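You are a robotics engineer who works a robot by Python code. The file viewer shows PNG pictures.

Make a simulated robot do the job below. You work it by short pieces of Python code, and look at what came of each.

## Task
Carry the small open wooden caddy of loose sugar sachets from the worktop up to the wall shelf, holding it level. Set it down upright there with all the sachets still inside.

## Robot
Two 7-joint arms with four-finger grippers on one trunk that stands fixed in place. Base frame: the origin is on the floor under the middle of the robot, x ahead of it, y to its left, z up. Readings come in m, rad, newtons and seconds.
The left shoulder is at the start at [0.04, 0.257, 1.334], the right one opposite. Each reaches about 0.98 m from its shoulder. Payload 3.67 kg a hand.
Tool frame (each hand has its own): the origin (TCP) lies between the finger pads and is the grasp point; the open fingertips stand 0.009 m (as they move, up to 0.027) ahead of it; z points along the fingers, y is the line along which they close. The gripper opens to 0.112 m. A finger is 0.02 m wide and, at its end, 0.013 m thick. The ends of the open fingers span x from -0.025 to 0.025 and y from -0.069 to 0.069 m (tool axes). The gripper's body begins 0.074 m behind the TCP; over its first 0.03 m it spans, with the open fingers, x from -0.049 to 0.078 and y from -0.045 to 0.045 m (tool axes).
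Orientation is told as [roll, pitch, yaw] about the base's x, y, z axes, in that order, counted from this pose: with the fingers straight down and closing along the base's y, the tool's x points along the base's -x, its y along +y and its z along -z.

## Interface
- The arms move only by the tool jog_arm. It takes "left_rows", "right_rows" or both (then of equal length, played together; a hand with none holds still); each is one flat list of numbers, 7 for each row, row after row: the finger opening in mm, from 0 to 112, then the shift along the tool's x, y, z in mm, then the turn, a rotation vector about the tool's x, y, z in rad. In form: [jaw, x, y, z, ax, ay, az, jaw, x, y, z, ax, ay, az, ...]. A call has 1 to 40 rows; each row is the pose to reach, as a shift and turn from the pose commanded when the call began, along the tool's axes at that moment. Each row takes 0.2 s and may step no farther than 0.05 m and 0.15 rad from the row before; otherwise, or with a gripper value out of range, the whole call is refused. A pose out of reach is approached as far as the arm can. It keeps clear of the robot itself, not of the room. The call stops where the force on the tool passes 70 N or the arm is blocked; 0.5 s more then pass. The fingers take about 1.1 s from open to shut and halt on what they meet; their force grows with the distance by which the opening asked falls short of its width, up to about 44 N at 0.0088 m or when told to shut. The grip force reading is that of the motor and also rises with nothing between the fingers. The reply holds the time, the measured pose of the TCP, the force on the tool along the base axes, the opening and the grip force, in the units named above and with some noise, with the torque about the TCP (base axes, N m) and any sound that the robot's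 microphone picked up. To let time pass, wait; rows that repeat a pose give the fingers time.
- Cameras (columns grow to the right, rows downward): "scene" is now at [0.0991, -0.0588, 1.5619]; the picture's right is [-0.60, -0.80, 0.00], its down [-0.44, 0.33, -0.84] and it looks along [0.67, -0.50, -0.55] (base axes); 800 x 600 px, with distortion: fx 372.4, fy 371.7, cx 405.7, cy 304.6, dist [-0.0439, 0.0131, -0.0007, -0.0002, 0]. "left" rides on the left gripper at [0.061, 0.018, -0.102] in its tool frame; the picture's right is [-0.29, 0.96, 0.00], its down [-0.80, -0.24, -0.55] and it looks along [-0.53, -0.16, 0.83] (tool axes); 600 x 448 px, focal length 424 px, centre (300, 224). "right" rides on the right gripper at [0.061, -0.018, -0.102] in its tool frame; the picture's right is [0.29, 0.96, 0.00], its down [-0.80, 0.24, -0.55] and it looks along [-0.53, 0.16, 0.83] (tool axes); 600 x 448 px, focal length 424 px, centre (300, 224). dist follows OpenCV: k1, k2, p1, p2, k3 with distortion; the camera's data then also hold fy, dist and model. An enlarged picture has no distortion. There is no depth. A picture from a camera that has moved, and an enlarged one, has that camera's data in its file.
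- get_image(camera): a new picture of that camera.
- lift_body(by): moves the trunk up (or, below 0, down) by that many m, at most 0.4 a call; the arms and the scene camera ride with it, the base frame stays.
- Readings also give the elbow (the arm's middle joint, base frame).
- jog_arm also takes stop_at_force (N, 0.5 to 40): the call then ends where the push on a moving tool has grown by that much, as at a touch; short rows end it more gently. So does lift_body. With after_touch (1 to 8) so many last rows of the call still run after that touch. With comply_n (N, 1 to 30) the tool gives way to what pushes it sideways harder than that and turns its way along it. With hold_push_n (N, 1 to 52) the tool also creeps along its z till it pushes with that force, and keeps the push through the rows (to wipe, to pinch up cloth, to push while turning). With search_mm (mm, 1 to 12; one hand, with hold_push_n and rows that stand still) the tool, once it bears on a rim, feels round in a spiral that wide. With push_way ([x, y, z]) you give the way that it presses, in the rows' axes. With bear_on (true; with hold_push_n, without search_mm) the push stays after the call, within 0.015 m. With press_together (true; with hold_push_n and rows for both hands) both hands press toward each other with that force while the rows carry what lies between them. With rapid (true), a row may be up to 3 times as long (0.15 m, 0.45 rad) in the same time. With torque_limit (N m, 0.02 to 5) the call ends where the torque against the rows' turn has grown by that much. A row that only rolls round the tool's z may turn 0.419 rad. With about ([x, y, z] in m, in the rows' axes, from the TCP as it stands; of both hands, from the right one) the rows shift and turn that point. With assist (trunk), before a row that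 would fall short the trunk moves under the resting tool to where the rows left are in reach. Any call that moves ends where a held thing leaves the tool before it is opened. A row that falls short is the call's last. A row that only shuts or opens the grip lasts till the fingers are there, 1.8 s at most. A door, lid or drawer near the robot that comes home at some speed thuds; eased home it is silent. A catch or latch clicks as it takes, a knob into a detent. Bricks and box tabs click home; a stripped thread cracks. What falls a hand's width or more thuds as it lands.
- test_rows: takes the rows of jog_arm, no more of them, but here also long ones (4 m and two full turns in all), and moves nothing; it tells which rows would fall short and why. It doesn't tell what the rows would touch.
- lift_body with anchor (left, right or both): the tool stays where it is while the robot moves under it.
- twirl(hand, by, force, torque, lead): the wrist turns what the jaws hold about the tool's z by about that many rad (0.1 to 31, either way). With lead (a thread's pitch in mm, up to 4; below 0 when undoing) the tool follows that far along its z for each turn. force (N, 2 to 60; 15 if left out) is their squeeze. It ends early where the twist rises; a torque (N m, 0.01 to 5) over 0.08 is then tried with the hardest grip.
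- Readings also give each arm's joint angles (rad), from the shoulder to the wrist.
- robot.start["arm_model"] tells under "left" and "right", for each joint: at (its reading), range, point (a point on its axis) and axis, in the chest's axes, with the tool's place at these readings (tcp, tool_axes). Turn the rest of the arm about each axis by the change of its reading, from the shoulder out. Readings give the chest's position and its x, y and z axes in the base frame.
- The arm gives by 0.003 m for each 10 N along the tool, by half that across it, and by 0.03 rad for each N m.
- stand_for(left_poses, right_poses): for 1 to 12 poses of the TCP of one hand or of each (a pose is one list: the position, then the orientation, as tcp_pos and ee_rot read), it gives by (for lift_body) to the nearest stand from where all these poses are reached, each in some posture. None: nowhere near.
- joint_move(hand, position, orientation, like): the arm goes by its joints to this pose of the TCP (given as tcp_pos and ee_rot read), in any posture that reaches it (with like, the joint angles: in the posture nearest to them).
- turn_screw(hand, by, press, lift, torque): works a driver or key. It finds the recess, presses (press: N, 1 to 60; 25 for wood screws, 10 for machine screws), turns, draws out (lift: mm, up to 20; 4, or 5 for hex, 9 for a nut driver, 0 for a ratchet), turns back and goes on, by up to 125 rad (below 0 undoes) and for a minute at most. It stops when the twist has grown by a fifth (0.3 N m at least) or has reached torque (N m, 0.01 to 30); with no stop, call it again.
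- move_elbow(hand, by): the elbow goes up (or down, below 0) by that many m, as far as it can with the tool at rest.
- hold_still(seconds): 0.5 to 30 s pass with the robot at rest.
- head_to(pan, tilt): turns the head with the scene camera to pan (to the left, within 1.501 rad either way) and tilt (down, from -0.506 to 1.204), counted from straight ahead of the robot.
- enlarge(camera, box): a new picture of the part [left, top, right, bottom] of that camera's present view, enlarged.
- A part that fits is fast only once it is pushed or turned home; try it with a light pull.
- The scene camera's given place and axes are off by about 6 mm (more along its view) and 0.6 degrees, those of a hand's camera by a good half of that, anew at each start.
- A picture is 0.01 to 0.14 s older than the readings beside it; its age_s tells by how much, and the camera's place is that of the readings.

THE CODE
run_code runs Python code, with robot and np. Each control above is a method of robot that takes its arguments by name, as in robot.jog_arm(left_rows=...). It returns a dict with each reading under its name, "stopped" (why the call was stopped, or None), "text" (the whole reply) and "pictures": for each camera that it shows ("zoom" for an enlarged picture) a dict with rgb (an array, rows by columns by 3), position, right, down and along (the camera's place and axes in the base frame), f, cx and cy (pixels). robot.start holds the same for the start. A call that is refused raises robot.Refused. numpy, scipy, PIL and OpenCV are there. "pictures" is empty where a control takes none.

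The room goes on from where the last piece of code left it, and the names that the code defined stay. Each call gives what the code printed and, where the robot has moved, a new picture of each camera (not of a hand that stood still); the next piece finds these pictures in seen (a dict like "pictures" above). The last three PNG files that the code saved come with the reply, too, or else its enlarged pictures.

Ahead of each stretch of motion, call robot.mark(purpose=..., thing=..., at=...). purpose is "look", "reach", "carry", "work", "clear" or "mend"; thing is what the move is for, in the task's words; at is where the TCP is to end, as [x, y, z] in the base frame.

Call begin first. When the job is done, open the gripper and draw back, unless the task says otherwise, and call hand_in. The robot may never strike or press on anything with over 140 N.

Request:
begin()

```text
The code runs in /workdir/runs/start0.
clock: 0.0
left_tcp_pos: [0.3486, -0.0577, 1.5942]
left_ee_rot: [0.001, 0.0, 0.001]
left_wrist_force: [0.7, 0.5, 0.7]
left_moment: [0.04, 0.04, 0.01]
left_grip_width: 0.112
left_grip_force: 0.1
left_joint angles: [2.536, 0.159, -1.504, 1.234, -0.668, 2.009, -1.815]
left_elbow: [0.2407, 0.2788, 1.6233]
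right_tcp_pos: [0.2763, -0.3306, 1.5934]
right_ee_rot: [0.003, -0.003, 0.0]
right_wrist_force: [0.7, 0.5, 0.3]
right_moment: [0.04, -0.01, -0.02]
right_grip_width: 0.1118
right_grip_force: 0.1
right_joint angles: [0.435, 2.56, 0.297, 1.719, -0.401, 2.012, -2.775]
right_elbow: [-0.0594, -0.4426, 1.6191]
trunk travel left (down, up): [-0.454, 0.06]
chest position: [0.0026, -0.0013, 1.3327]
chest axes: [[1.0, 0.0004, -0.0025], [-0.0004, 1.0, 0.0014], [0.0025, -0.0014, 1.0]]
head pan, tilt: [-0.646, 0.576]
at 0 s; pictures: scene, right, left
```

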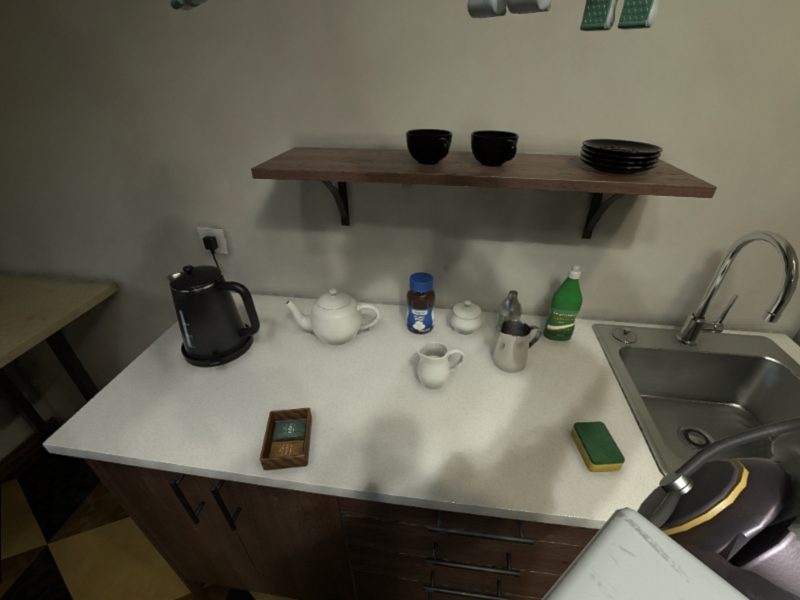

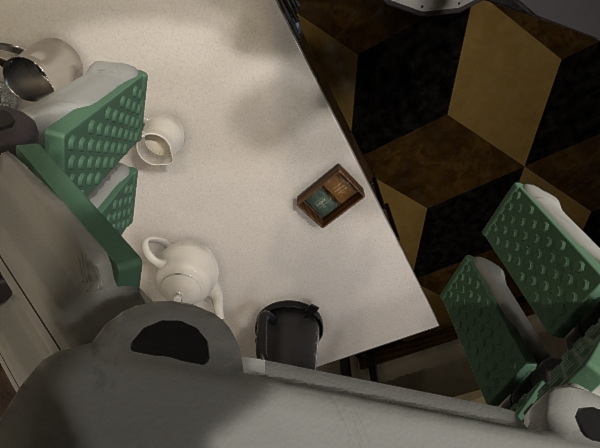

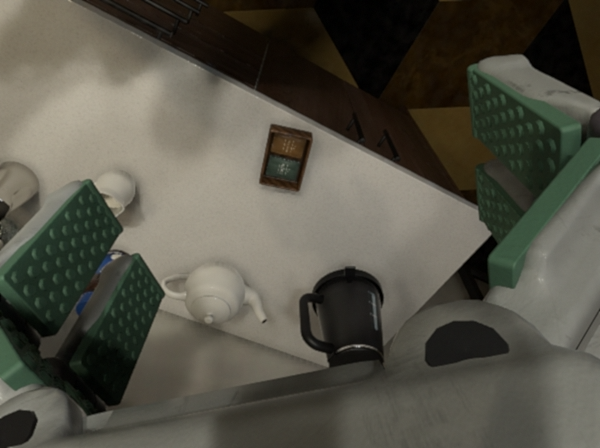

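```python
from PIL import Image
import json
print(robot.start.keys())
for k,v in robot.start['pictures'].items():
    print(k,{a:b for a,b in v.items() if a!='rgb'})
print(robot.start['arm_model'])
Z={}
for nm,cam,box in [('s','scene',[240,390,340,480]),('l','left',[240,110,340,205]),('r','right',[280,150,380,240])]:
    r=robot.enlarge(camera=cam,box=box)
    p=r['pictures']['zoom']; Z[nm]=p
    print(nm,p['rgb'].shape,{a:b for a,b in p.items() if a!='rgb'})
    Image.fromarray(p['rgb']).save(f'z_{nm}.png')
```

```text
dict_keys(['stopped', 'text', 'clock', 'left_tcp_pos', 'left_ee_rot', 'left_wrist_force', 'left_moment', 'left_grip_width', 'left_grip_force', 'left_joint angles', 'left_elbow', 'right_tcp_pos', 'right_ee_rot', 'right_wrist_force', 'right_moment', 'right_grip_width', 'right_grip_force', 'right_joint angles', 'right_elbow', 'trunk travel left (down, up)', 'chest position', 'chest axes', 'head pan, tilt', 'pictures', 'arm_model'])
scene {'position': array([ 0.0991, -0.0588,  1.5619]), 'right': array([-6.008e-01, -7.994e-01,  4.000e-04]), 'down': array([-0.437 ,  0.328 , -0.8375]), 'along': array([ 0.6694, -0.5034, -0.5464]), 'f': 372.4, 'cx': 405.7, 'cy': 304.6, 'fy': 371.7, 'dist': array([-0.0439,  0.0131, -0.0007, -0.0002,  0.    ]), 'model': 'radial', 'age_s': 0.113}
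right {'position': array([ 0.2148, -0.3492,  1.6958]), 'right': array([-0.2888,  0.9574,  0.0012]), 'down': array([0.7959, 0.2394, 0.556 ]), 'along': array([ 0.5321,  0.1615, -0.8311]), 'f': 424.0, 'cx': 300.0, 'cy': 224.0, 'age_s': 0.11}
left {'position': array([ 0.2875, -0.0385,  1.6977]), 'right': array([ 2.874e-01,  9.578e-01, -6.000e-04]), 'down': array([ 0.7978, -0.239 ,  0.5536]), 'along': array([ 0.5301, -0.1596, -0.8328]), 'f': 424.0, 'cx': 300.0, 'cy': 224.0, 'age_s': 0.09}
{'left': {'at': [2.53509, 0.159, -1.50412, 1.23412, -0.66898, 2.00905, -1.81584], 'range': [[-1.15192, 2.96706], [-0.40143, 2.56563], [-2.56563, 2.56563], [0.03491, 2.51327], [-2.86234, 2.86234], [-2.00713, 2.00713], [-3.00197, 3.00197]], 'point': [[0.0366, 0.183, 0.0007], [0.0366, 0.2585, 0.0006], [0.0958, 0.2753, 0.0863], [0.2348, 0.2827, 0.2917], [0.2795, 0.1859, 0.3694], [0.3387, -0.0523, 0.4857], [0.339, -0.0525, 0.4307]], 'axis': [[0.0, -1.0, 0.0014], [-0.8231, 0.0008, 0.5679], [-0.5607, -0.1595, -0.8125], [0.8273, -0.0665, -0.5578], [-0.2182, 0.877, -0.4281], [0.97, 0.2429, 0.0034], [-0.0043, 0.0032, 1.0]], 'slides': [False, False, False, False, False, False, False], 'tcp': [0.3397, -0.053, 0.2642], 'tool_axes': [[-1.0, -0.0003, -0.0043], [-0.0003, 1.0, -0.0032], [0.0043, -0.0032, -1.0]]}, 'right': {'at': [0.43529, 2.56005, 0.2974, 1.71897, -0.40195, 2.01202, -2.7749], 'range': [[-1.15192, 2.96706], [-0.40143, 2.56563], [-2.56563, 2.56563], [0.03491, 2.51327], [-2.86234, 2.86234], [-2.00713, 2.00713], [-3.00197, 3.00197]], 'point': [[0.0366, -0.1792, 0.0013], [0.0366, -0.2546, 0.0014], [-0.0007, -0.3124, 0.0813], [-0.0621, -0.4393, 0.2855], [0.038, -0.4143, 0.3677], [0.2665, -0.3263, 0.4853], [0.2669, -0.3263, 0.4303]], 'axis': [[0.0, -1.0, 0.0014], [-0.9057, -0.0006, -0.4239], [-0.3542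, -0.5482, 0.7576], [-0.4881, 0.7994, 0.3503], [0.8413, 0.3239, 0.4329], [-0.3582, 0.9336, -0.0025], [0.007, 0.0, -1.0]], 'slides': [False, False, False, False, False, False, False], 'tcp': [0.2681, -0.3263, 0.2638], 'tool_axes': [[-1.0, 0.0004, -0.007], [0.0004, 1.0, 0.0], [0.007, 0.0, -1.0]]}}
s (602, 800, 3) {'position': array([ 0.0991, -0.0588,  1.5619]), 'right': array([-6.008e-01, -7.994e-01,  4.000e-04]), 'down': array([-0.437 ,  0.328 , -0.8375]), 'along': array([ 0.6694, -0.5034, -0.5464]), 'f': 2409.8, 'cx': 1158.5, 'cy': -555.9, 'age_s': 0.113}
l (448, 600, 3) {'position': array([ 0.2875, -0.0385,  1.6977]), 'right': array([ 2.874e-01,  9.578e-01, -6.000e-04]), 'down': array([ 0.7978, -0.239 ,  0.5536]), 'along': array([ 0.5301, -0.1596, -0.8328]), 'f': 1999.6, 'cx': 347.2, 'cy': 537.6, 'age_s': 0.09}
r (448, 600, 3) {'position': array([ 0.2148, -0.3492,  1.6958]), 'right': array([-0.2888,  0.9574,  0.0012]), 'down': array([0.7959, 0.2394, 0.556 ]), 'along': array([ 0.5321,  0.1615, -0.8311]), 'f': 2110.7, 'cx': 150.7, 'cy': 368.4, 'age_s': 0.11}
at 0 s; pictures: z_s.png, z_l.png, z_r.png
```

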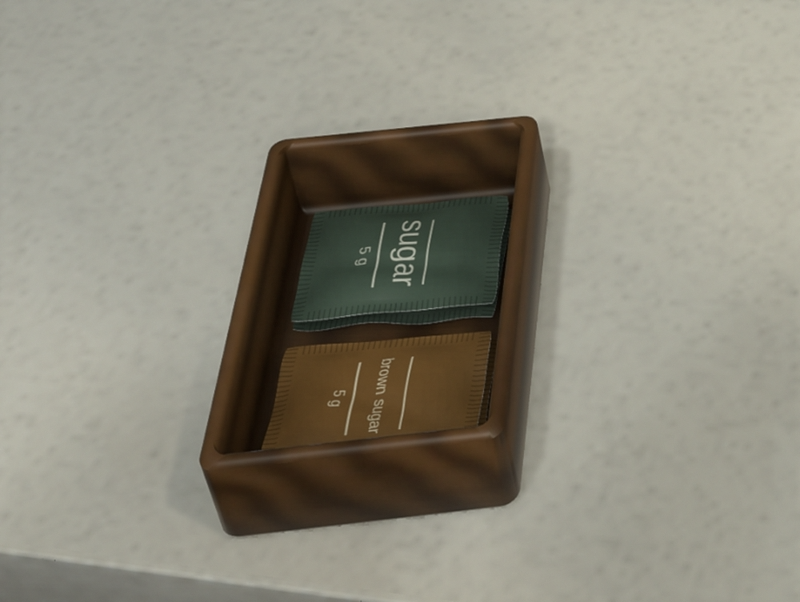

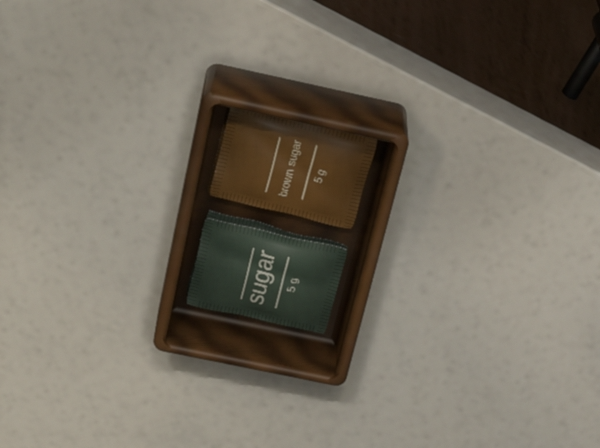

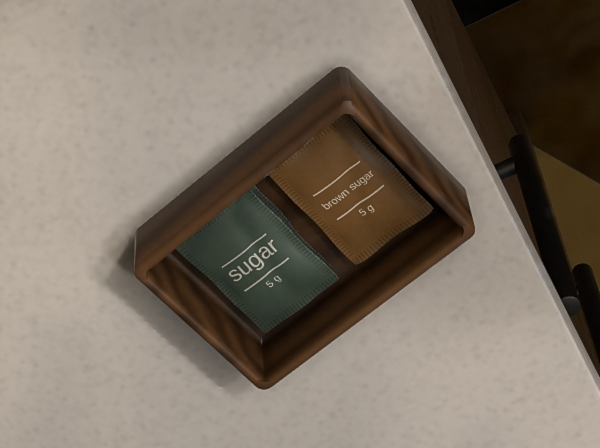

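```python
import cv2
def ray(p,u,v):
    if 'dist' in p:
        K=np.array([[p['f'],0,p['cx']],[0,p.get('fy',p['f']),p['cy']],[0,0,1]])
        x,y=cv2.undistortPoints(np.array([[[u,v]]],float),K,np.array(p['dist']))[0,0]
    else:
        x=(u-p['cx'])/p['f']; y=(v-p['cy'])/p['f']
    d=np.array(p['along'])+x*np.array(p['right'])+y*np.array(p['down'])
    return np.array(p['position']),d/np.linalg.norm(d)
def tri(rs):
    A=np.zeros((3,3));b=np.zeros(3)
    for o,d in rs:
        M=np.eye(3)-np.outer(d,d);A+=M;b+=M@o
    X=np.linalg.solve(A,b)
    return X,[np.linalg.norm(np.cross(X-o,d)) for o,d in rs]
def onz(p,u,v,z):
    o,d=ray(p,u,v); return o+d*(z-o[2])/d[2]
def proj(p,X):
    d=np.array(X)-p['position']; x,y,z=d@p['right'],d@p['down'],d@p['along']
    x/=z;y/=z
    if 'dist' in p:
        k1,k2,p1,p2,k3=p['dist'];r2=x*x+y*y;s=1+k1*r2+k2*r2*r2
        x,y=x*s+2*p1*x*y+p2*(r2+2*x*x),y*s+p1*(r2+2*y*y)+2*p2*x*y
    return np.array([p['cx']+p['f']*x,p['cy']+p.get('fy',p['f'])*y])
np.set_printoptions(precision=4,suppress=True)
C={'FL':[(272,140),(344,386),(264,392)],'FR':[(538,116),(153,350),(133,273)],'NR':[(503,432),(204,92),(347,98)],'NL':[(198,460),(409,140),(477,232)],
'bNL':[(226,536),(405,105),(465,190)],'bNR':[(520,502),(209,63),(341,64)]}
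P={}
for k,v in C.items():
    X,e=tri([ray(Z[n],*uv) for n,uv in zip('slr',v)]);P[k]=X;print(k,X,np.array(e))
for nm,cam,box in [('sh','scene',[230,110,470,250]),('sh2','scene',[480,110,730,260]),('all','scene',[130,130,490,400])]:
    r=robot.enlarge(camera=cam,box=box)
    p=r['pictures']['zoom']; Z[nm]=p
    Image.fromarray(p['rgb']).save(f'z_{nm}.png')
```

```text
FL [ 0.6869 -0.1542  0.9546] [0.0071 0.0059 0.0013]
FR [ 0.6459 -0.2255  0.9554] [0.0063 0.006  0.0003]
NR [ 0.5453 -0.1684  0.9553] [0.0062 0.0059 0.0006]
NL [ 0.587  -0.0972  0.9559] [0.0071 0.0062 0.001 ]
bNL [ 0.5867 -0.0976  0.9204] [0.0073 0.0064 0.0011]
bNR [ 0.5457 -0.1683  0.9226] [0.0062 0.0061 0.001 ]
at 0 s; pictures: z_sh.png, z_sh2.png, z_all.png
```

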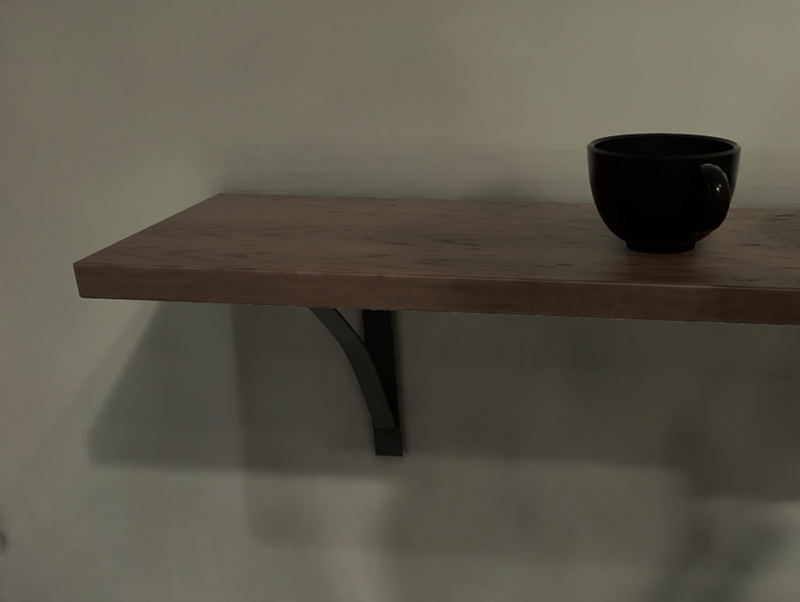

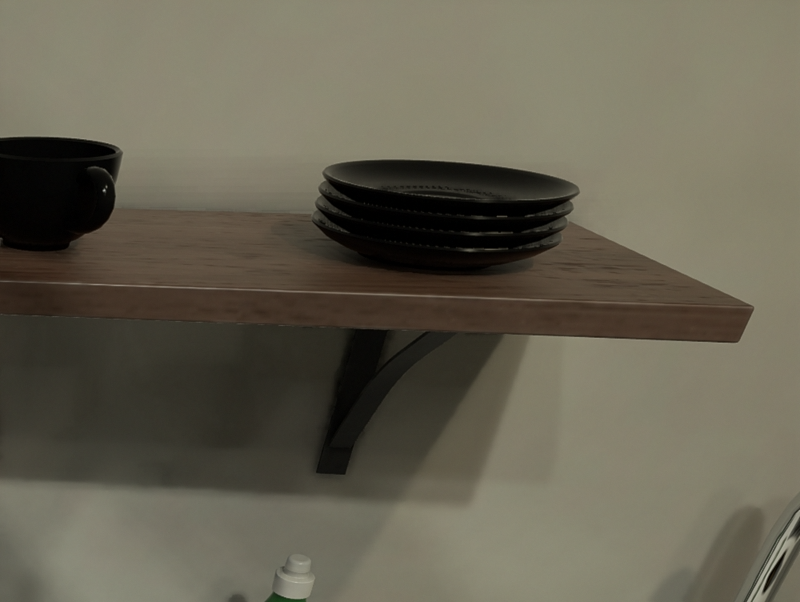

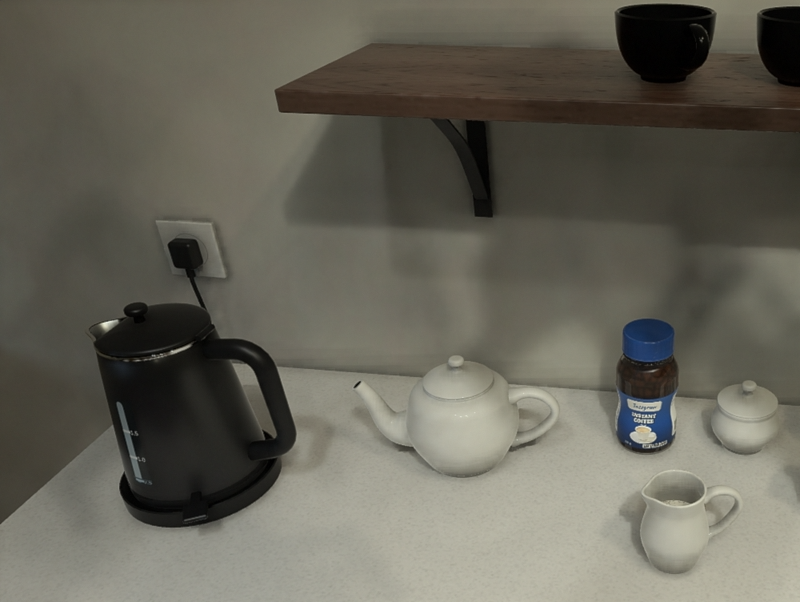

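```python
S=robot.start['pictures']
for k,v in C.items():
    print(k,[ (tri([ray(Z['slr'[i]],*v[i]) for i in pr])[0]) for pr in [(0,1),(0,2),(1,2)]])
X,e=tri([ray(S['scene'],43,444),ray(S['right'],439,326)]);print('corner',X,e)
zt=0.919
a=onz(S['scene'],43,444,zt);b=onz(S['scene'],600,521,zt);print('front',a,b,np.degrees(np.arctan2(*(a-b)[[1,0]])))
c=onz(Z['all'],285,367,zt);d=onz(Z['all'],705,399,zt);e=onz(S['scene'],590,318,zt);print('back',c,d,e,np.degrees(np.arctan2(*(c-d)[[1,0]])))
t=(a-b)/np.linalg.norm(a-b); n=np.array([t[1],-t[0],0]);print(n,t,a@n,c@n,d@n,e@n)
W=(c@n+d@n)/2
def onwall(p,u,v,W):
    o,dd=ray(p,u,v);return o+dd*(W-o@n)/(dd@n)
bl=onwall(Z['sh'],220,193,W);br=onwall(Z['sh2'],570,222,W);bm=onwall(Z['sh'],585,204,W);print(bl,bm,br)
zs=bl[2]
for nm,p,uv in [('fl',Z['sh'],(73,263)),('bl',Z['sh'],(220,193)),('fm',Z['sh'],(790,293)),('fr',Z['sh2'],(754,306)),('cup',Z['sh'],(661,246))]:
    X=onz(p,*uv,zs);print(nm,X,X@n,X@t)
for nm,uv in [('kettle',(200,480)),('teapot',(460,455)),('coffee',(645,440)),('jug',(670,555))]:
    X=onz(Z['all'],*uv,zt);print(nm,X,X@n,X@t)
cc=np.mean([P[k] for k in ['FL','FR','NR','NL']],0);print(cc,cc@n,cc@t)
ax=(P['FL']+P['FR']-P['NL']-P['NR'])/2;print(ax,np.linalg.norm(ax),np.degrees(np.arctan2(ax[1],ax[0])))
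```

```text
FL [array([ 0.6802, -0.1521,  0.9638]), array([ 0.6983, -0.1502,  0.9407]), array([ 0.6803, -0.1582,  0.9652])]
FR [array([ 0.6442, -0.2247,  0.9579]), array([ 0.6546, -0.2229,  0.943 ]), array([ 0.6391, -0.2281,  0.9683])]
NR [array([ 0.5434, -0.1676,  0.9585]), array([ 0.5527, -0.1648,  0.9425]), array([ 0.5403, -0.1719,  0.9681])]
NL [array([ 0.5832, -0.0963,  0.9624]), array([ 0.5961, -0.0919,  0.9419]), array([ 0.5815, -0.1023,  0.9677])]
bNL [array([ 0.5821, -0.0966,  0.928 ]), array([ 0.5969, -0.092 ,  0.9043]), array([ 0.5809, -0.1028,  0.9338])]
bNR [array([ 0.5444, -0.168 ,  0.9241]), array([ 0.5534, -0.1646,  0.9087]), array([ 0.5404, -0.1718,  0.9377])]
corner [0.9425 0.2681 0.8927] [np.float64(0.0028723855123350536), np.float64(0.0028723855123350146)]
front [0.9131 0.2577 0.919 ] [ 0.1528 -0.5105  0.919 ] 45.29575872765509
back [ 1.2358 -0.2875  0.919 ] [ 0.7878 -0.7389  0.919 ] [ 0.4924 -1.0521  0.919 ] 45.215863744560934
[ 0.7107 -0.7034  0.    ] [0.7034 0.7107 0.    ] 0.467728385045811 1.080584345529319 1.0796975276102645 1.0900397800613149
[ 1.0825 -0.4418  1.3836] [ 0.8811 -0.6452  1.3828] [ 0.4591 -1.0716  1.3819]
fl [ 0.9179 -0.2769  1.3836] 0.8472124620789749 0.44892308827633215
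bl [ 1.0825 -0.4418  1.3836] 1.0801409365697923 0.4474550734554114
fm [ 0.6001 -0.5805  1.3836] 0.8348751708529896 0.009596700316856879
fr [ 0.2916 -0.9048  1.3836] 0.8437323856323827 -0.43794906748155843
cup [ 0.736  -0.5983  1.3836] 0.9439218462519176 0.09249862226822332
kettle [ 1.03   -0.1153  0.919 ] 0.8132219775975865 0.6426124612471006
teapot [ 0.8814 -0.3973  0.919 ] 0.9059824794923553 0.33765148897160296
coffee [ 0.763  -0.6091  0.919 ] 0.9707410307221862 0.10379545245609512
jug [ 0.5805 -0.4981  0.919 ] 0.7630173208790972 0.05430734124174468
[ 0.6163 -0.1613  0.9553] 0.5514965530188898 0.3188680642053548
[ 0.1002 -0.057  -0.0006] 0.11533114713530805 -29.639988470011147
at 0 s; pictures: none, as the robot has not moved
```

```python
from scipy.spatial.transform import Rotation as Rot, Slerp
from scipy.optimize import least_squares
R0=np.diag([-1.,1,-1])
def Rof(rpy): return Rot.from_euler('xyz',rpy).as_matrix()@R0
def rpyof(R): return Rot.from_matrix(R@R0).as_euler('xyz')
def graspR(yaw,pitch,flip):
    R=Rot.from_euler('z',yaw,degrees=True).as_matrix()@Rot.from_euler('y',-pitch,degrees=True).as_matrix()@R0
    return R@np.diag([-1.,-1,1]) if flip else R
for flip in (0,1):
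  for pitch in (25,30,35,40,45,50):
    out=[]
    for yaw in (-20,-30,-45):
        pl=0.945*n+0.28*t+[0,0,1.42]
        poses=[list(map(float,[*cc,*rpyof(graspR(-29.6,pitch,flip))])),list(map(float,[*pl,*rpyof(graspR(yaw,pitch,flip))])),list(map(float,[*(pl+[0,0,0.04]),*rpyof(graspR(yaw,pitch,flip))]))]
        r=robot.stand_for(right_poses=poses)
        out.append(r.get('by'))
    print(flip,pitch,out)
print(r)
for nm,cam,box in [('s2','scene',[270,275,480,400]),('l2','left',[80,160,290,340]),('r2','right',[100,100,300,320])]:
    r=robot.enlarge(camera=cam,box=box)
    p=r['pictures']['zoom']; Z[nm]=p
    Image.fromarray(p['rgb']).save(f'z_{nm}.png')
```

```text
0 25 [None, None, None]
0 30 [None, None, None]
0 35 [None, None, None]
0 40 [None, None, None]
0 45 [None, None, None]
0 50 [None, None, None]
1 25 [None, None, None]
1 30 [None, None, None]
1 35 [None, None, None]
1 40 [None, None, None]
1 45 [None, None, None]
1 50 [None, None, None]
{'stopped': None, 'text': 'by: None', 'by': None, 'pictures': {}}
at 0 s; pictures: scene, z_s2.png, z_l2.png, z_r2.png
```

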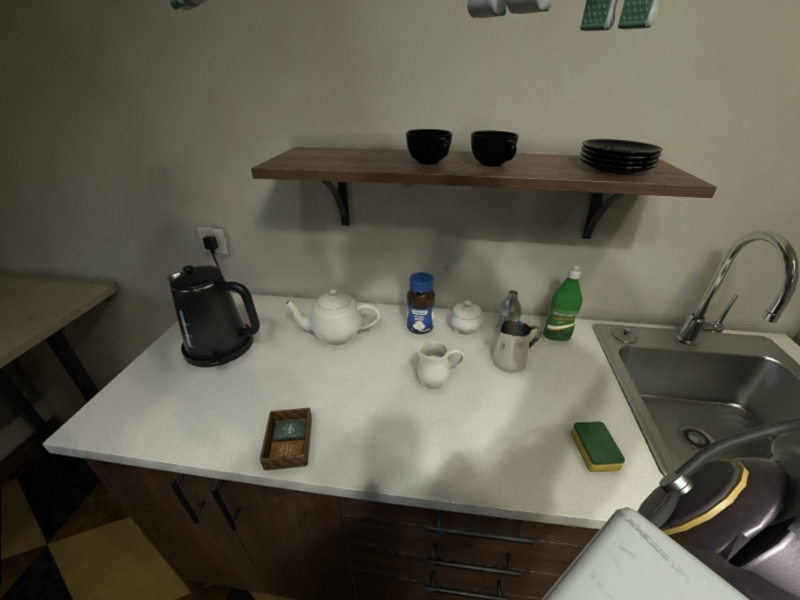

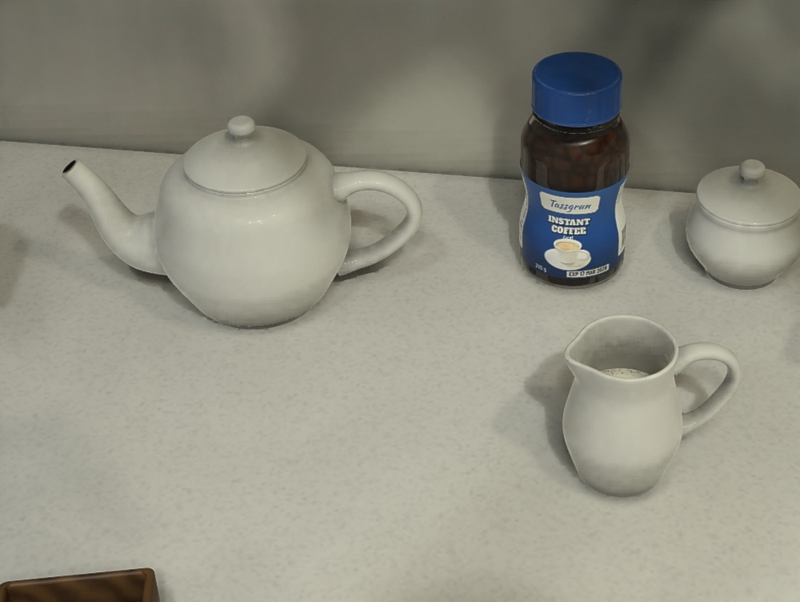

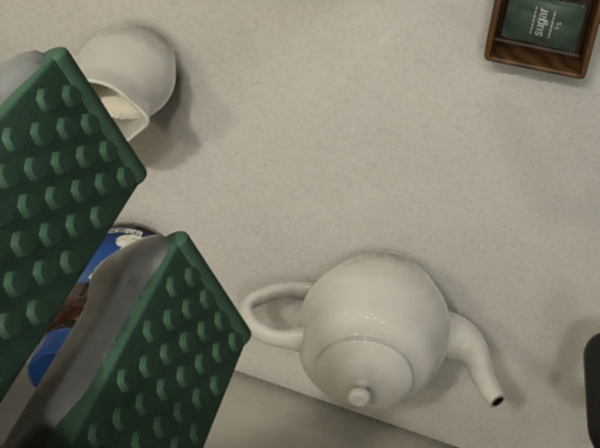

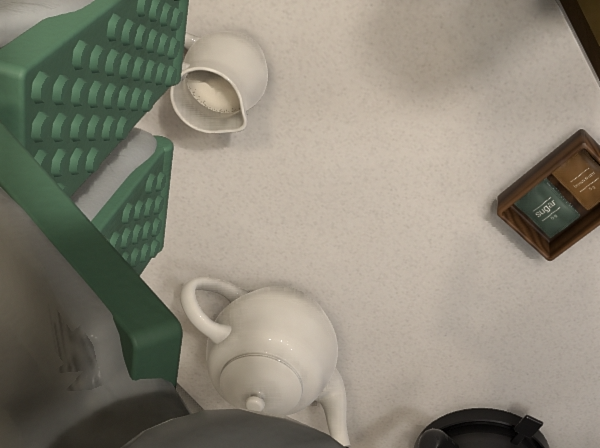

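```python
AM=robot.start['arm_model']
def fk(q,hand='right',chest=np.array([0.0026,-0.0013,1.3327]),pts=False):
    m=AM[hand];R=np.eye(3);p=np.zeros(3);J=[]
    for i in range(7):
        a=np.array(m['axis'][i]);a/=np.linalg.norm(a);c=np.array(m['point'][i])
        J.append(R@c+p+chest)
        Ri=Rot.from_rotvec(a*(q[i]-m['at'][i])).as_matrix()
        p=p+R@(c-Ri@c);R=R@Ri
    X=R@np.array(m['tcp'])+p+chest;RR=R@np.array(m['tool_axes']).T
    return (X,RR,J) if pts else (X,RR)
print(fk(robot.start['right_joint angles']))
pt=np.array(AM['right']['point']);print(np.linalg.norm(np.diff(pt,axis=0),axis=1))
def ik(X,R,q0,hand='right',chest=np.array([0.0026,-0.0013,1.3327]),w=0.003):
    rg=np.array(AM[hand]['range'])
    def f(q):
        x,r=fk(q,hand,chest)
        return np.r_[x-X,0.3*Rot.from_matrix(r@R.T).as_rotvec(),w*(q-q0)]
    s=least_squares(f,np.clip(q0,rg[:,0]+1e-3,rg[:,1]-1e-3),bounds=(rg[:,0],rg[:,1]))
    return s.x,np.linalg.norm(s.fun[:6])
def pose(X,R): return list(map(float,[*X,*rpyof(R)]))
for flip in (0,1):
  for pitch in (30,40,45,50,55,60,70):
    out=[robot.stand_for(right_poses=[pose(cc,graspR(-29.6,pitch,flip))])['by']]
    for yaw in (-15,-30,-45):
        pl=0.94*n+0.27*t+[0,0,1.42]
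        out.append(robot.stand_for(right_poses=[pose(pl,graspR(yaw,pitch,flip))])['by'])
    print(flip,pitch,out)
```

```text
(array([ 0.2707, -0.3275,  1.5964]), array([[-1.    ,  0.0002,  0.0062],
       [ 0.0002,  1.    ,  0.001 ],
       [-0.0062,  0.001 , -1.    ]]))
[0.0754 0.1054 0.2481 0.1319 0.2716 0.055 ]
0 30 [0.0, None, None, None]
0 40 [0.0, None, None, None]
0 45 [0.0, None, None, None]
0 50 [0.0, 0.0, None, None]
0 55 [0.0, 0.0, 0.0, None]
0 60 [0.0, 0.0, 0.0, 0.0]
0 70 [0.0, 0.0, 0.0, 0.0]
1 30 [0.0, None, None, None]
1 40 [0.0, None, None, None]
1 45 [0.0, None, None, None]
1 50 [0.0, 0.0, None, None]
1 55 [0.0, 0.0, 0.0, None]
1 60 [0.0, 0.0, 0.0, 0.0]
1 70 [0.0, 0.0, 0.0, 0.0]
at 0 s; pictures: scene
```

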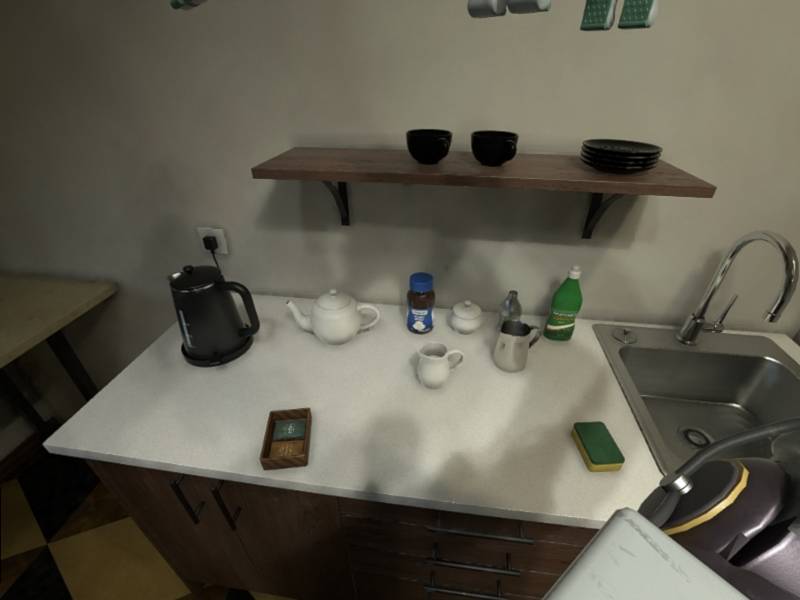

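```python
obs=[]  # (point, cam, pic, uv)
for k,v in C.items():
    for nme,uv in zip('slr',v): obs.append((k,nme,Z[nme],uv))
obs+=[('knob','s',Z['s2'],(241,126)),('knob','l',Z['l2'],(359,397)),('knob','r',Z['r2'],(255,405)),
('spout','s',Z['s2'],(70,167)),('spout','l',Z['l2'],(497,401)),
('lip','s',Z['s2'],(565,357)),('lip','l',Z['l2'],(149,123)),('lip','r',Z['r2'],(246,129)),
('corner','s',S['scene'],(43,444)),('corner','r',S['right'],(439,326))]
names=sorted({o[0] for o in obs})
X0={k:tri([ray(o[2],*o[3]) for o in obs if o[0]==k])[0] for k in names}
def ba(obs,names,X0,cams='slr'):
    rays=[ray(o[2],*o[3]) for o in obs]
    def f(x):
        r=[]
        for i,c_ in enumerate(cams):
            s=1 if c_=='s' else 0.6
            r+=list(x[6*i:6*i+3]/(0.004*s))+list(x[6*i+3:6*i+6]/(0.007*s))
        for o,(oo,d) in zip(obs,rays):
            i=cams.index(o[1]);j=names.index(o[0]);X=x[18+3*j:21+3*j]
            B=np.array([o[2]['right'],o[2]['down'],o[2]['along']]).T
            d2=Rot.from_rotvec(B@x[6*i+3:6*i+6]).apply(d);v=X-oo-B@x[6*i:6*i+3]
            L=np.linalg.norm(v)
            r+=list((v/L-d2)/max(0.0012,0.0009/L))
        return np.array(r)
    s=least_squares(f,np.r_[np.zeros(18),np.concatenate([X0[k] for k in names])])
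    return s.x[:18].reshape(3,6),{k:s.x[18+3*j:21+3*j] for j,k in enumerate(names)},s
cam,PP,s=ba(obs,names,X0);print(cam,s.cost);print(PP)
q0=np.array(robot.start['right_joint angles'])
rng=np.random.default_rng(0);rg=np.array(AM['right']['range'])
for nm,X,R in [('grasp',np.array([0.61,-0.158,0.95]),graspR(-29.6,58,1)),('place',0.94*n+0.27*t+[0,0,1.42],graspR(-35,58,1))]:
    print(nm)
    for i in range(14):
        q,e=ik(X,R,rng.uniform(rg[:,0],rg[:,1]))
        if e<2e-3: print(q.round(2),fk(q,pts=True)[2][3].round(2))
```

```text
[[ 0.0008 -0.0004  0.0062  0.0016  0.0061 -0.0009]
 [ 0.0012 -0.0011 -0.0009  0.001   0.0025  0.0044]
 [-0.      0.0002 -0.001   0.0014  0.0008 -0.0035]] 7.655059009824414
{'FL': array([ 0.6837, -0.1555,  0.9576]), 'FR': array([ 0.6429, -0.2265,  0.9581]), 'NL': array([ 0.5845, -0.0988,  0.9588]), 'NR': array([ 0.543 , -0.1695,  0.958 ]), 'bNL': array([ 0.5842, -0.0992,  0.9235]), 'bNR': array([ 0.5434, -0.1694,  0.9254]), 'corner': array([0.9122, 0.2453, 0.9183]), 'knob': array([ 0.8633, -0.4092,  1.0665]), 'lip': array([ 0.5873, -0.4669,  1.0233]), 'spout': array([ 0.9252, -0.3092,  1.0414])}
grasp
[ 1.82  0.14 -2.57  1.78 -2.39  1.31  2.57] [ 0.39 -0.29  1.4 ]
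[ 1.31  0.54 -1.93  1.78 -2.86  1.59  2.09] [ 0.34 -0.41  1.24]
[ 0.59  0.51 -1.12  1.78 -0.26 -1.59 -1.6 ] [ 0.23 -0.4   1.08]
[ 0.48  0.45 -0.98  1.78  2.78  1.56  1.44] [ 0.21 -0.39  1.05]
place
[ 1.44  0.42 -0.51  0.91  0.1  -1.38 -2.55] [ 0.37 -0.38  1.32]
[ 2.27  0.44 -2.57  0.91 -1.54  0.87  1.07] [ 0.3  -0.39  1.52]
[ 1.46 -0.12  0.59  0.91  2.24  1.19  0.13] [ 0.39 -0.23  1.32]
[-1.02  2.57  1.01  0.91 -1.89  1.04  1.04] [ 0.31 -0.42  1.48]
[ 1.51  0.5  -0.74  0.91 -2.86  1.36  0.68] [ 0.36 -0.41  1.34]
at 0 s; pictures: none, as the robot has not moved
```

```python
cc=np.mean([PP[k] for k in ['FL','FR','NR','NL']],0);print(cc)
yaw=-29.7;u=np.array([np.cos(np.radians(yaw)),np.sin(np.radians(yaw)),0])
for pitch in (50,53,55,58):
  for yw in (-25,-30,-35,-45):
    o=[]
    for dz in (0,0.04):
      for tz in (0,0.05):
        q,e=ik(0.935*n+0.26*t+[0,0,1.42+dz],graspR(yw,pitch,1),np.array([1.5,0.5,-0.9,0.91,0.3,-1.35,-2.45]),chest=np.array([0.0076,-0.004,1.33+tz]))
        o.append((round(q[3],2),round(e,3)))
    print(pitch,yw,np.array(o).ravel(),q.round(2))
Rg=graspR(yaw,56,1)
pre=cc-0.07*u+[0,0,0.11]
qp,e=ik(pre,Rg,np.array([0.7,0.55,-1.2,1.78,-0.1,-1.6,-1.5]));print(pre,qp,e)
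for s_ in np.linspace(0,1,11):
    X,R,J=fk(q0+(qp-q0)*s_,pts=True);print(round(s_,1),X.round(2),R[:,2].round(2),'el',J[3].round(2),'wr',J[5].round(2))
```

```text
[ 0.6135 -0.1626  0.9581]
50 -25 [0.91 0.   1.01 0.   0.79 0.   0.93 0.  ] [ 1.53  0.57 -0.75  0.93  0.54 -1.4  -2.64]
50 -30 [0.88 0.   0.98 0.   0.76 0.   0.9  0.  ] [ 1.55  0.55 -0.78  0.9   0.48 -1.43 -2.56]
50 -35 [0.84 0.   0.95 0.   0.71 0.   0.86 0.  ] [ 1.57  0.51 -0.8   0.86  0.43 -1.46 -2.49]
50 -45 [0.7  0.   0.83 0.   0.54 0.   0.74 0.  ] [ 1.62  0.43 -0.84  0.74  0.32 -1.5  -2.35]
53 -25 [0.97 0.   1.07 0.   0.87 0.   0.99 0.  ] [ 1.5   0.6  -0.76  0.99  0.53 -1.37 -2.61]
53 -30 [0.95 0.   1.04 0.   0.84 0.   0.97 0.  ] [ 1.52  0.58 -0.78  0.97  0.46 -1.4  -2.53]
53 -35 [0.91 0.   1.   0.   0.8  0.   0.93 0.  ] [ 1.54  0.54 -0.81  0.93  0.4  -1.43 -2.46]
53 -45 [0.78 0.   0.9  0.   0.65 0.   0.81 0.  ] [ 1.59  0.46 -0.85  0.81  0.3  -1.49 -2.32]
55 -25 [1.02 0.   1.1  0.   0.92 0.   1.03 0.  ] [ 1.48  0.62 -0.76  1.03  0.52 -1.35 -2.59]
55 -30 [0.99 0.   1.08 0.   0.89 0.   1.01 0.  ] [ 1.5   0.59 -0.79  1.01  0.45 -1.38 -2.51]
55 -35 [0.95 0.   1.04 0.   0.85 0.   0.97 0.  ] [ 1.52  0.56 -0.81  0.97  0.39 -1.42 -2.44]
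55 -45 [0.83 0.   0.93 0.   0.71 0.   0.85 0.  ] [ 1.57  0.48 -0.86  0.85  0.28 -1.48 -2.3 ]
58 -25 [1.07 0.   1.15 0.   0.99 0.   1.09 0.  ] [ 1.45  0.65 -0.77  1.09  0.49 -1.31 -2.56]
58 -30 [1.04 0.   1.13 0.   0.96 0.   1.06 0.  ] [ 1.47  0.62 -0.79  1.06  0.43 -1.35 -2.48]
58 -35 [1.01 0.   1.09 0.   0.92 0.   1.02 0.  ] [ 1.49  0.59 -0.82  1.02  0.36 -1.39 -2.4 ]
58 -45 [0.89 0.   0.98 0.   0.79 0.   0.91 0.  ] [ 1.54  0.5  -0.87  0.91  0.25 -1.47 -2.27]
[ 0.5527 -0.1279  1.0681] [ 0.7797  0.5407 -1.1812  2.0736 -0.0685 -1.9219 -1.6196] 1.5970035868999846e-05
0.0 [ 0.27 -0.33  1.6 ] [ 0.01  0.   -1.  ] el [-0.06 -0.44  1.62] wr [ 0.27 -0.33  1.82]
0.1 [ 0.36 -0.35  1.57] [ 0.27  0.36 -0.89] el [-0.05 -0.5   1.57] wr [ 0.3  -0.43  1.76]
0.2 [ 0.45 -0.37  1.55] [ 0.5   0.61 -0.61] el [-0.03 -0.55  1.52] wr [ 0.34 -0.5   1.69]
0.3 [ 0.53 -0.39  1.53] [ 0.68  0.68 -0.28] el [ 0.   -0.58  1.46] wr [ 0.38 -0.54  1.59]
0.4 [ 0.6  -0.41  1.5 ] [0.81 0.58 0.01] el [ 0.04 -0.6   1.4 ] wr [ 0.42 -0.54  1.49]
0.5 [ 0.66 -0.42  1.43] [0.92 0.37 0.15] el [ 0.08 -0.61  1.33] wr [ 0.46 -0.51  1.4 ]
0.6 [ 0.7  -0.41  1.35] [0.98 0.13 0.14] el [ 0.12 -0.59  1.27] wr [ 0.48 -0.44  1.32]
0.7 [ 0.72 -0.37  1.25] [ 1.   -0.08 -0.01] el [ 0.16 -0.57  1.22] wr [ 0.5  -0.35  1.26]
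0.8 [ 0.7  -0.29  1.17] [ 0.95 -0.22 -0.22] el [ 0.2  -0.53  1.18] wr [ 0.48 -0.24  1.21]
0.9 [ 0.64 -0.21  1.1 ] [ 0.85 -0.32 -0.42] el [ 0.24 -0.47  1.14] wr [ 0.45 -0.14  1.19]
1.0 [ 0.55 -0.13  1.07] [ 0.72 -0.41 -0.56] el [ 0.27 -0.41  1.12] wr [ 0.39 -0.04  1.19]
at 0 s; pictures: none, as the robot has not moved
```

```python
CH=np.array([0.0076,-0.004,1.33])
def ik_el(X,R,q0,ez,chest=CH):
    def f(q):
        x,r,J=fk(q,'right',chest,True)
        return np.r_[x-X,0.3*Rot.from_matrix(r@R.T).as_rotvec(),0.05*(J[3][2]-ez)]
    s=least_squares(f,q0);return s.x,np.linalg.norm(s.fun[:6])
Rg=graspR(yaw,52,1)
for nm,X in [('pre',cc-0.06*u+[0,0,0.10]),('grasp',cc),('up',cc+0.02*u+[0,0,0.12]),('mid',0.65*n+0.3*t+[0,0,1.25]),('top',0.71*n+0.29*t+[0,0,1.45]),('place',0.94*n+0.27*t+[0,0,1.44])]:
    q=qp.copy();print(nm)
    for ez in (1.1,1.2,1.3,1.4,1.48):
        q,e=ik_el(X,Rg,q,ez);print('  ',q.round(2),fk(q,pts=True)[2][3].round(2),round(e,4))
def rows_from(Xc,Rc,poses,jaw):
    out=[]
    for i,(X,R) in enumerate(poses):
        j=jaw[i] if hasattr(jaw,'__len__') else jaw
        out+=[float(j),*map(float,Rc.T@(X-Xc)*1000),*map(float,Rot.from_matrix(Rc.T@R).as_rotvec())]
    return out
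Xs=np.array(robot.start['right_tcp_pos']);Rs=Rof(robot.start['right_ee_rot'])
sl=Slerp([0,1],Rot.from_matrix([Rs,Rg]))
pre=cc-0.06*u+[0,0,0.10]
ps=[(Xs+(pre-Xs)*s_,sl(s_).as_matrix()) for s_ in np.linspace(0,1,25)[1:]]
print(robot.test_rows(right_rows=rows_from(Xs,Rs,ps,112)))
```

```text
pre
   [ 0.71  0.52 -1.09  2.06 -0.05 -1.9  -1.68] [ 0.26 -0.41  1.1 ] 0.0
   [ 1.11  0.62 -1.47  2.06  0.28 -1.87 -1.36] [ 0.31 -0.43  1.2 ] 0.0
   [ 1.49  0.59 -1.85  2.06  0.56 -1.75 -1.09] [ 0.35 -0.43  1.3 ] 0.0
   [ 1.83  0.45 -2.18  2.06  0.79 -1.57 -0.86] [ 0.36 -0.38  1.4 ] 0.0
   [ 2.08  0.25 -2.41  2.06  0.98 -1.35 -0.69] [ 0.35 -0.32  1.48] 0.0
grasp
   [ 0.7   0.56 -1.17  1.82 -0.06 -1.63 -1.58] [ 0.25 -0.42  1.1 ] 0.0
   [ 1.13  0.62 -1.66  1.82  0.25 -1.59 -1.25] [ 0.31 -0.43  1.2 ] 0.0
   [ 1.52  0.51 -2.1   1.82  0.52 -1.48 -0.97] [ 0.36 -0.4   1.3 ] 0.0
   [ 1.84  0.24 -2.49  1.82  0.79 -1.26 -0.68] [ 0.38 -0.32  1.4 ] 0.0
   [ 2.11 -0.36 -2.93  1.82  1.13 -0.77 -0.29] [ 0.34 -0.13  1.48] 0.0
up
   [ 0.7   0.5  -0.91  1.93 -0.04 -1.78 -1.85] [ 0.26 -0.4   1.1 ] 0.0
   [ 1.08  0.66 -1.33  1.93  0.28 -1.74 -1.53] [ 0.31 -0.45  1.2 ] 0.0
   [ 1.48  0.67 -1.76  1.93  0.54 -1.62 -1.27] [ 0.33 -0.45  1.3 ] 0.0
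   [ 1.84  0.54 -2.16  1.93  0.77 -1.45 -1.04] [ 0.35 -0.41  1.4 ] 0.0
   [ 2.09  0.34 -2.44  1.93  0.96 -1.24 -0.86] [ 0.34 -0.35  1.48] 0.0
mid
   [ 0.75  0.24 -0.41  1.9  -0.19 -1.88 -2.43] [ 0.3  -0.33  1.1 ] 0.0
   [ 1.04  0.62 -0.82  1.9   0.3  -1.86 -2.  ] [ 0.31 -0.44  1.2 ] 0.0
   [ 1.41  0.79 -1.26  1.9   0.61 -1.73 -1.73] [ 0.31 -0.48  1.3 ] 0.0
   [ 1.85  0.81 -1.76  1.9   0.85 -1.55 -1.52] [ 0.3  -0.49  1.4 ] 0.0
   [ 2.18  0.71 -2.15  1.9   1.03 -1.37 -1.39] [ 0.28 -0.47  1.48] 0.0
top
   [ 1.17 -0.09 -0.04  1.58 -0.51 -1.91 -2.91] [ 0.37 -0.22  1.23] 0.0004
   [ 1.18 -0.09 -0.04  1.58 -0.51 -1.91 -2.91] [ 0.37 -0.22  1.23] 0.0001
   [ 1.39  0.5  -0.66  1.58  0.35 -1.96 -2.32] [ 0.36 -0.41  1.3 ] 0.0
   [ 1.77  0.73 -1.23  1.58  0.83 -1.76 -2.02] [ 0.31 -0.47  1.4 ] 0.0
   [ 2.15  0.75 -1.73  1.58  1.12 -1.56 -1.88] [ 0.27 -0.47  1.48] 0.0
place
   [ 1.48  0.18  0.02  0.81 -0.26 -1.42 -2.89] [ 0.39 -0.32  1.34] 0.0012
   [ 1.48  0.18  0.02  0.81 -0.26 -1.42 -2.89] [ 0.39 -0.32  1.34] 0.0007
   [ 1.49  0.18  0.02  0.8  -0.26 -1.42 -2.89] [ 0.39 -0.32  1.34] 0.0002
   [ 1.75  0.57 -1.14  0.8   0.73 -1.33 -2.5 ] [ 0.34 -0.42  1.4 ] 0.0
   [ 2.11  0.57 -2.02  0.8   1.39 -1.09 -2.36] [ 0.31 -0.42  1.48] 0.0
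{'stopped': None, 'text': 'right hand would fall short: row 9, 10, 11, 12, 13, 14, 15, 16, 17, 18, 19, 20, 21, 22, 23, 24 (row 9: the arm would meet the other arm; short by 0.011 m and 0.052 rad; another posture of the arm reaches the last pose; with assist the robot looks for a place from which the rows are in reach)', 'right hand would fall short': 'row 9, 10, 11, 12, 13, 14, 15, 16, 17, 18, 19, 20, 21, 22, 23, 24 (row 9: the arm would meet the other arm; short by 0.011 m and 0.052 rad; another posture of the arm reaches the last pose; with assist the robot looks for a place from which the rows are in reach)', 'pictures': {}}
at 0 s; pictures: scene
```

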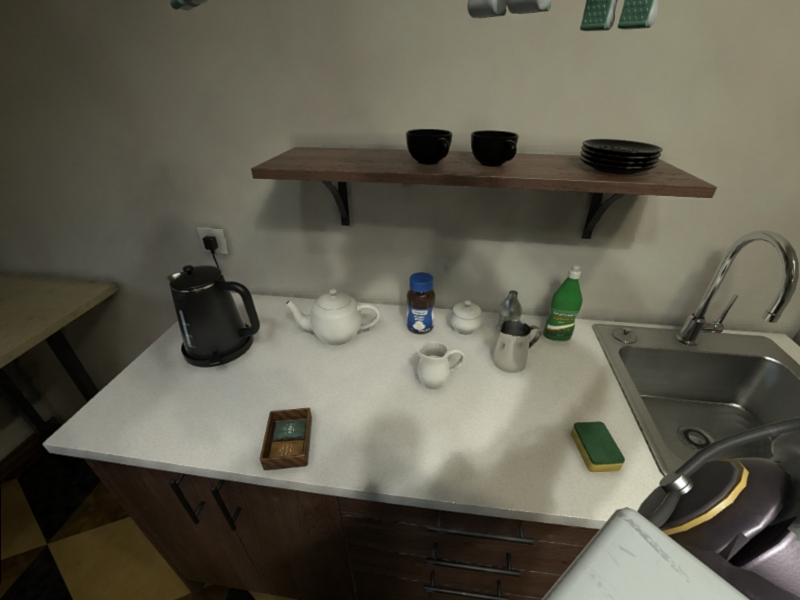

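```python
qp,e=ik_el(pre,Rg,np.array([1.49,0.59,-1.85,2.06,0.56,-1.75,-1.09]),1.31)
robot.mark(purpose='reach',thing='wooden caddy of sugar sachets',at=list(map(float,cc)))
try:
    r=robot.joint_move(hand='right',position=list(map(float,pre)),orientation=list(map(float,rpyof(Rg))),like=list(map(float,qp)))
    print(r['text'])
except robot.Refused as ex: print('refused',ex)
```

```text
clock: 8.8
left_tcp_pos: [0.3487, -0.0578, 1.5939]
left_ee_rot: [0.001, 0.002, 0.001]
left_wrist_force: [-0.4, 0.1, -0.1]
left_moment: [-0.01, 0.0, -0.02]
left_grip_width: 0.112
left_grip_force: 0.1
left_joint angles: [2.538, 0.157, -1.503, 1.234, -0.667, 2.011, -1.812]
left_elbow: [0.2397, 0.2761, 1.6227]
right_tcp_pos: [0.5613, -0.1314, 1.0579]
right_ee_rot: [-0.005, 0.902, 2.62]
right_wrist_force: [-0.8, 0.6, 0.9]
right_moment: [-0.01, 0.0, 0.03]
right_grip_width: 0.1118
right_grip_force: 0.0
right_joint angles: [1.501, 0.597, -1.848, 2.063, 0.559, -1.747, -1.089]
right_elbow: [0.3481, -0.4283, 1.3008]
trunk travel left (down, up): [-0.454, 0.06]
chest position: [0.0055, -0.0023, 1.3322]
chest axes: [[1.0, 0.0, -0.0042], [0.0, 1.0, 0.0008], [0.0042, -0.0008, 1.0]]
head pan, tilt: [-0.646, 0.576]
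at 9 s; pictures: scene, right
```

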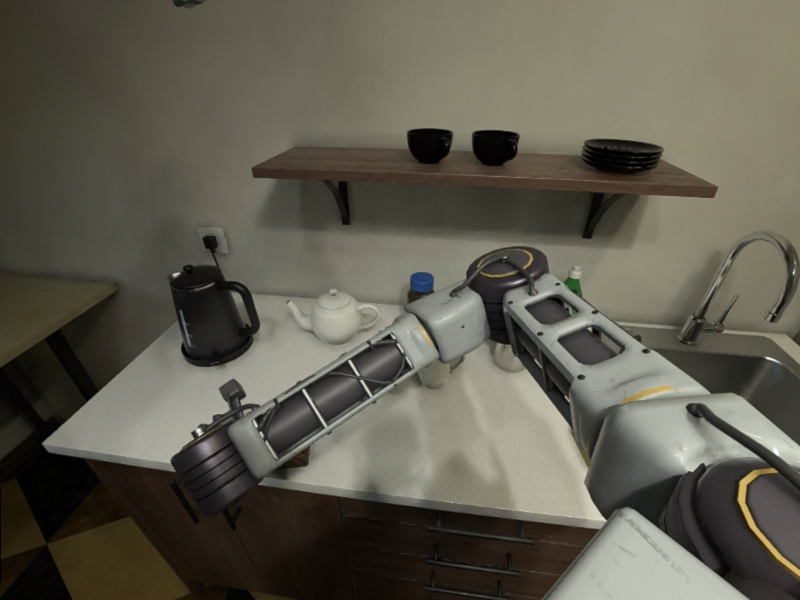

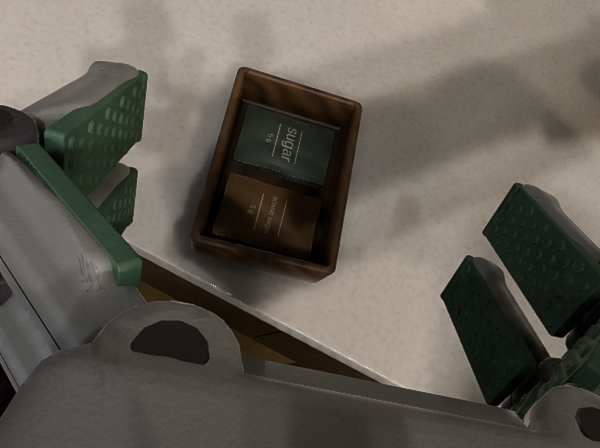

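```python
last=r
S1=dict(seen)
p=robot.enlarge(camera='right',box=[130,55,440,295])['pictures']['zoom'];Z['r3']=p
print({a:b for a,b in p.items() if a!='rgb'})
im=(255*(p['rgb']/255.)**0.6).astype(np.uint8)
im=cv2.resize(im,None,fx=2,fy=2,interpolation=cv2.INTER_CUBIC)
for k in C:
    uv=proj(p,PP[k])*2;print(k,uv);cv2.circle(im,tuple(map(int,uv)),3,(255,0,0),-1)
Image.fromarray(im).save('a.png')
```

```text
{'position': array([ 0.5348, -0.0962,  1.1689]), 'right': array([-0.3169, -0.922 ,  0.2228]), 'down': array([-0.9265,  0.2506, -0.2807]), 'along': array([ 0.203 , -0.2954, -0.9336]), 'f': 791.5, 'cx': 328.0, 'cy': 315.5, 'age_s': 0.092}
FL [400.4943  26.9991]
FR [895.0934 177.7459]
NR [785.3925 869.7139]
NL [195.8216 724.9557]
bNL [210.1716 778.5217]
bNR [722.4789 896.2825]
at 9 s; pictures: a.png
```

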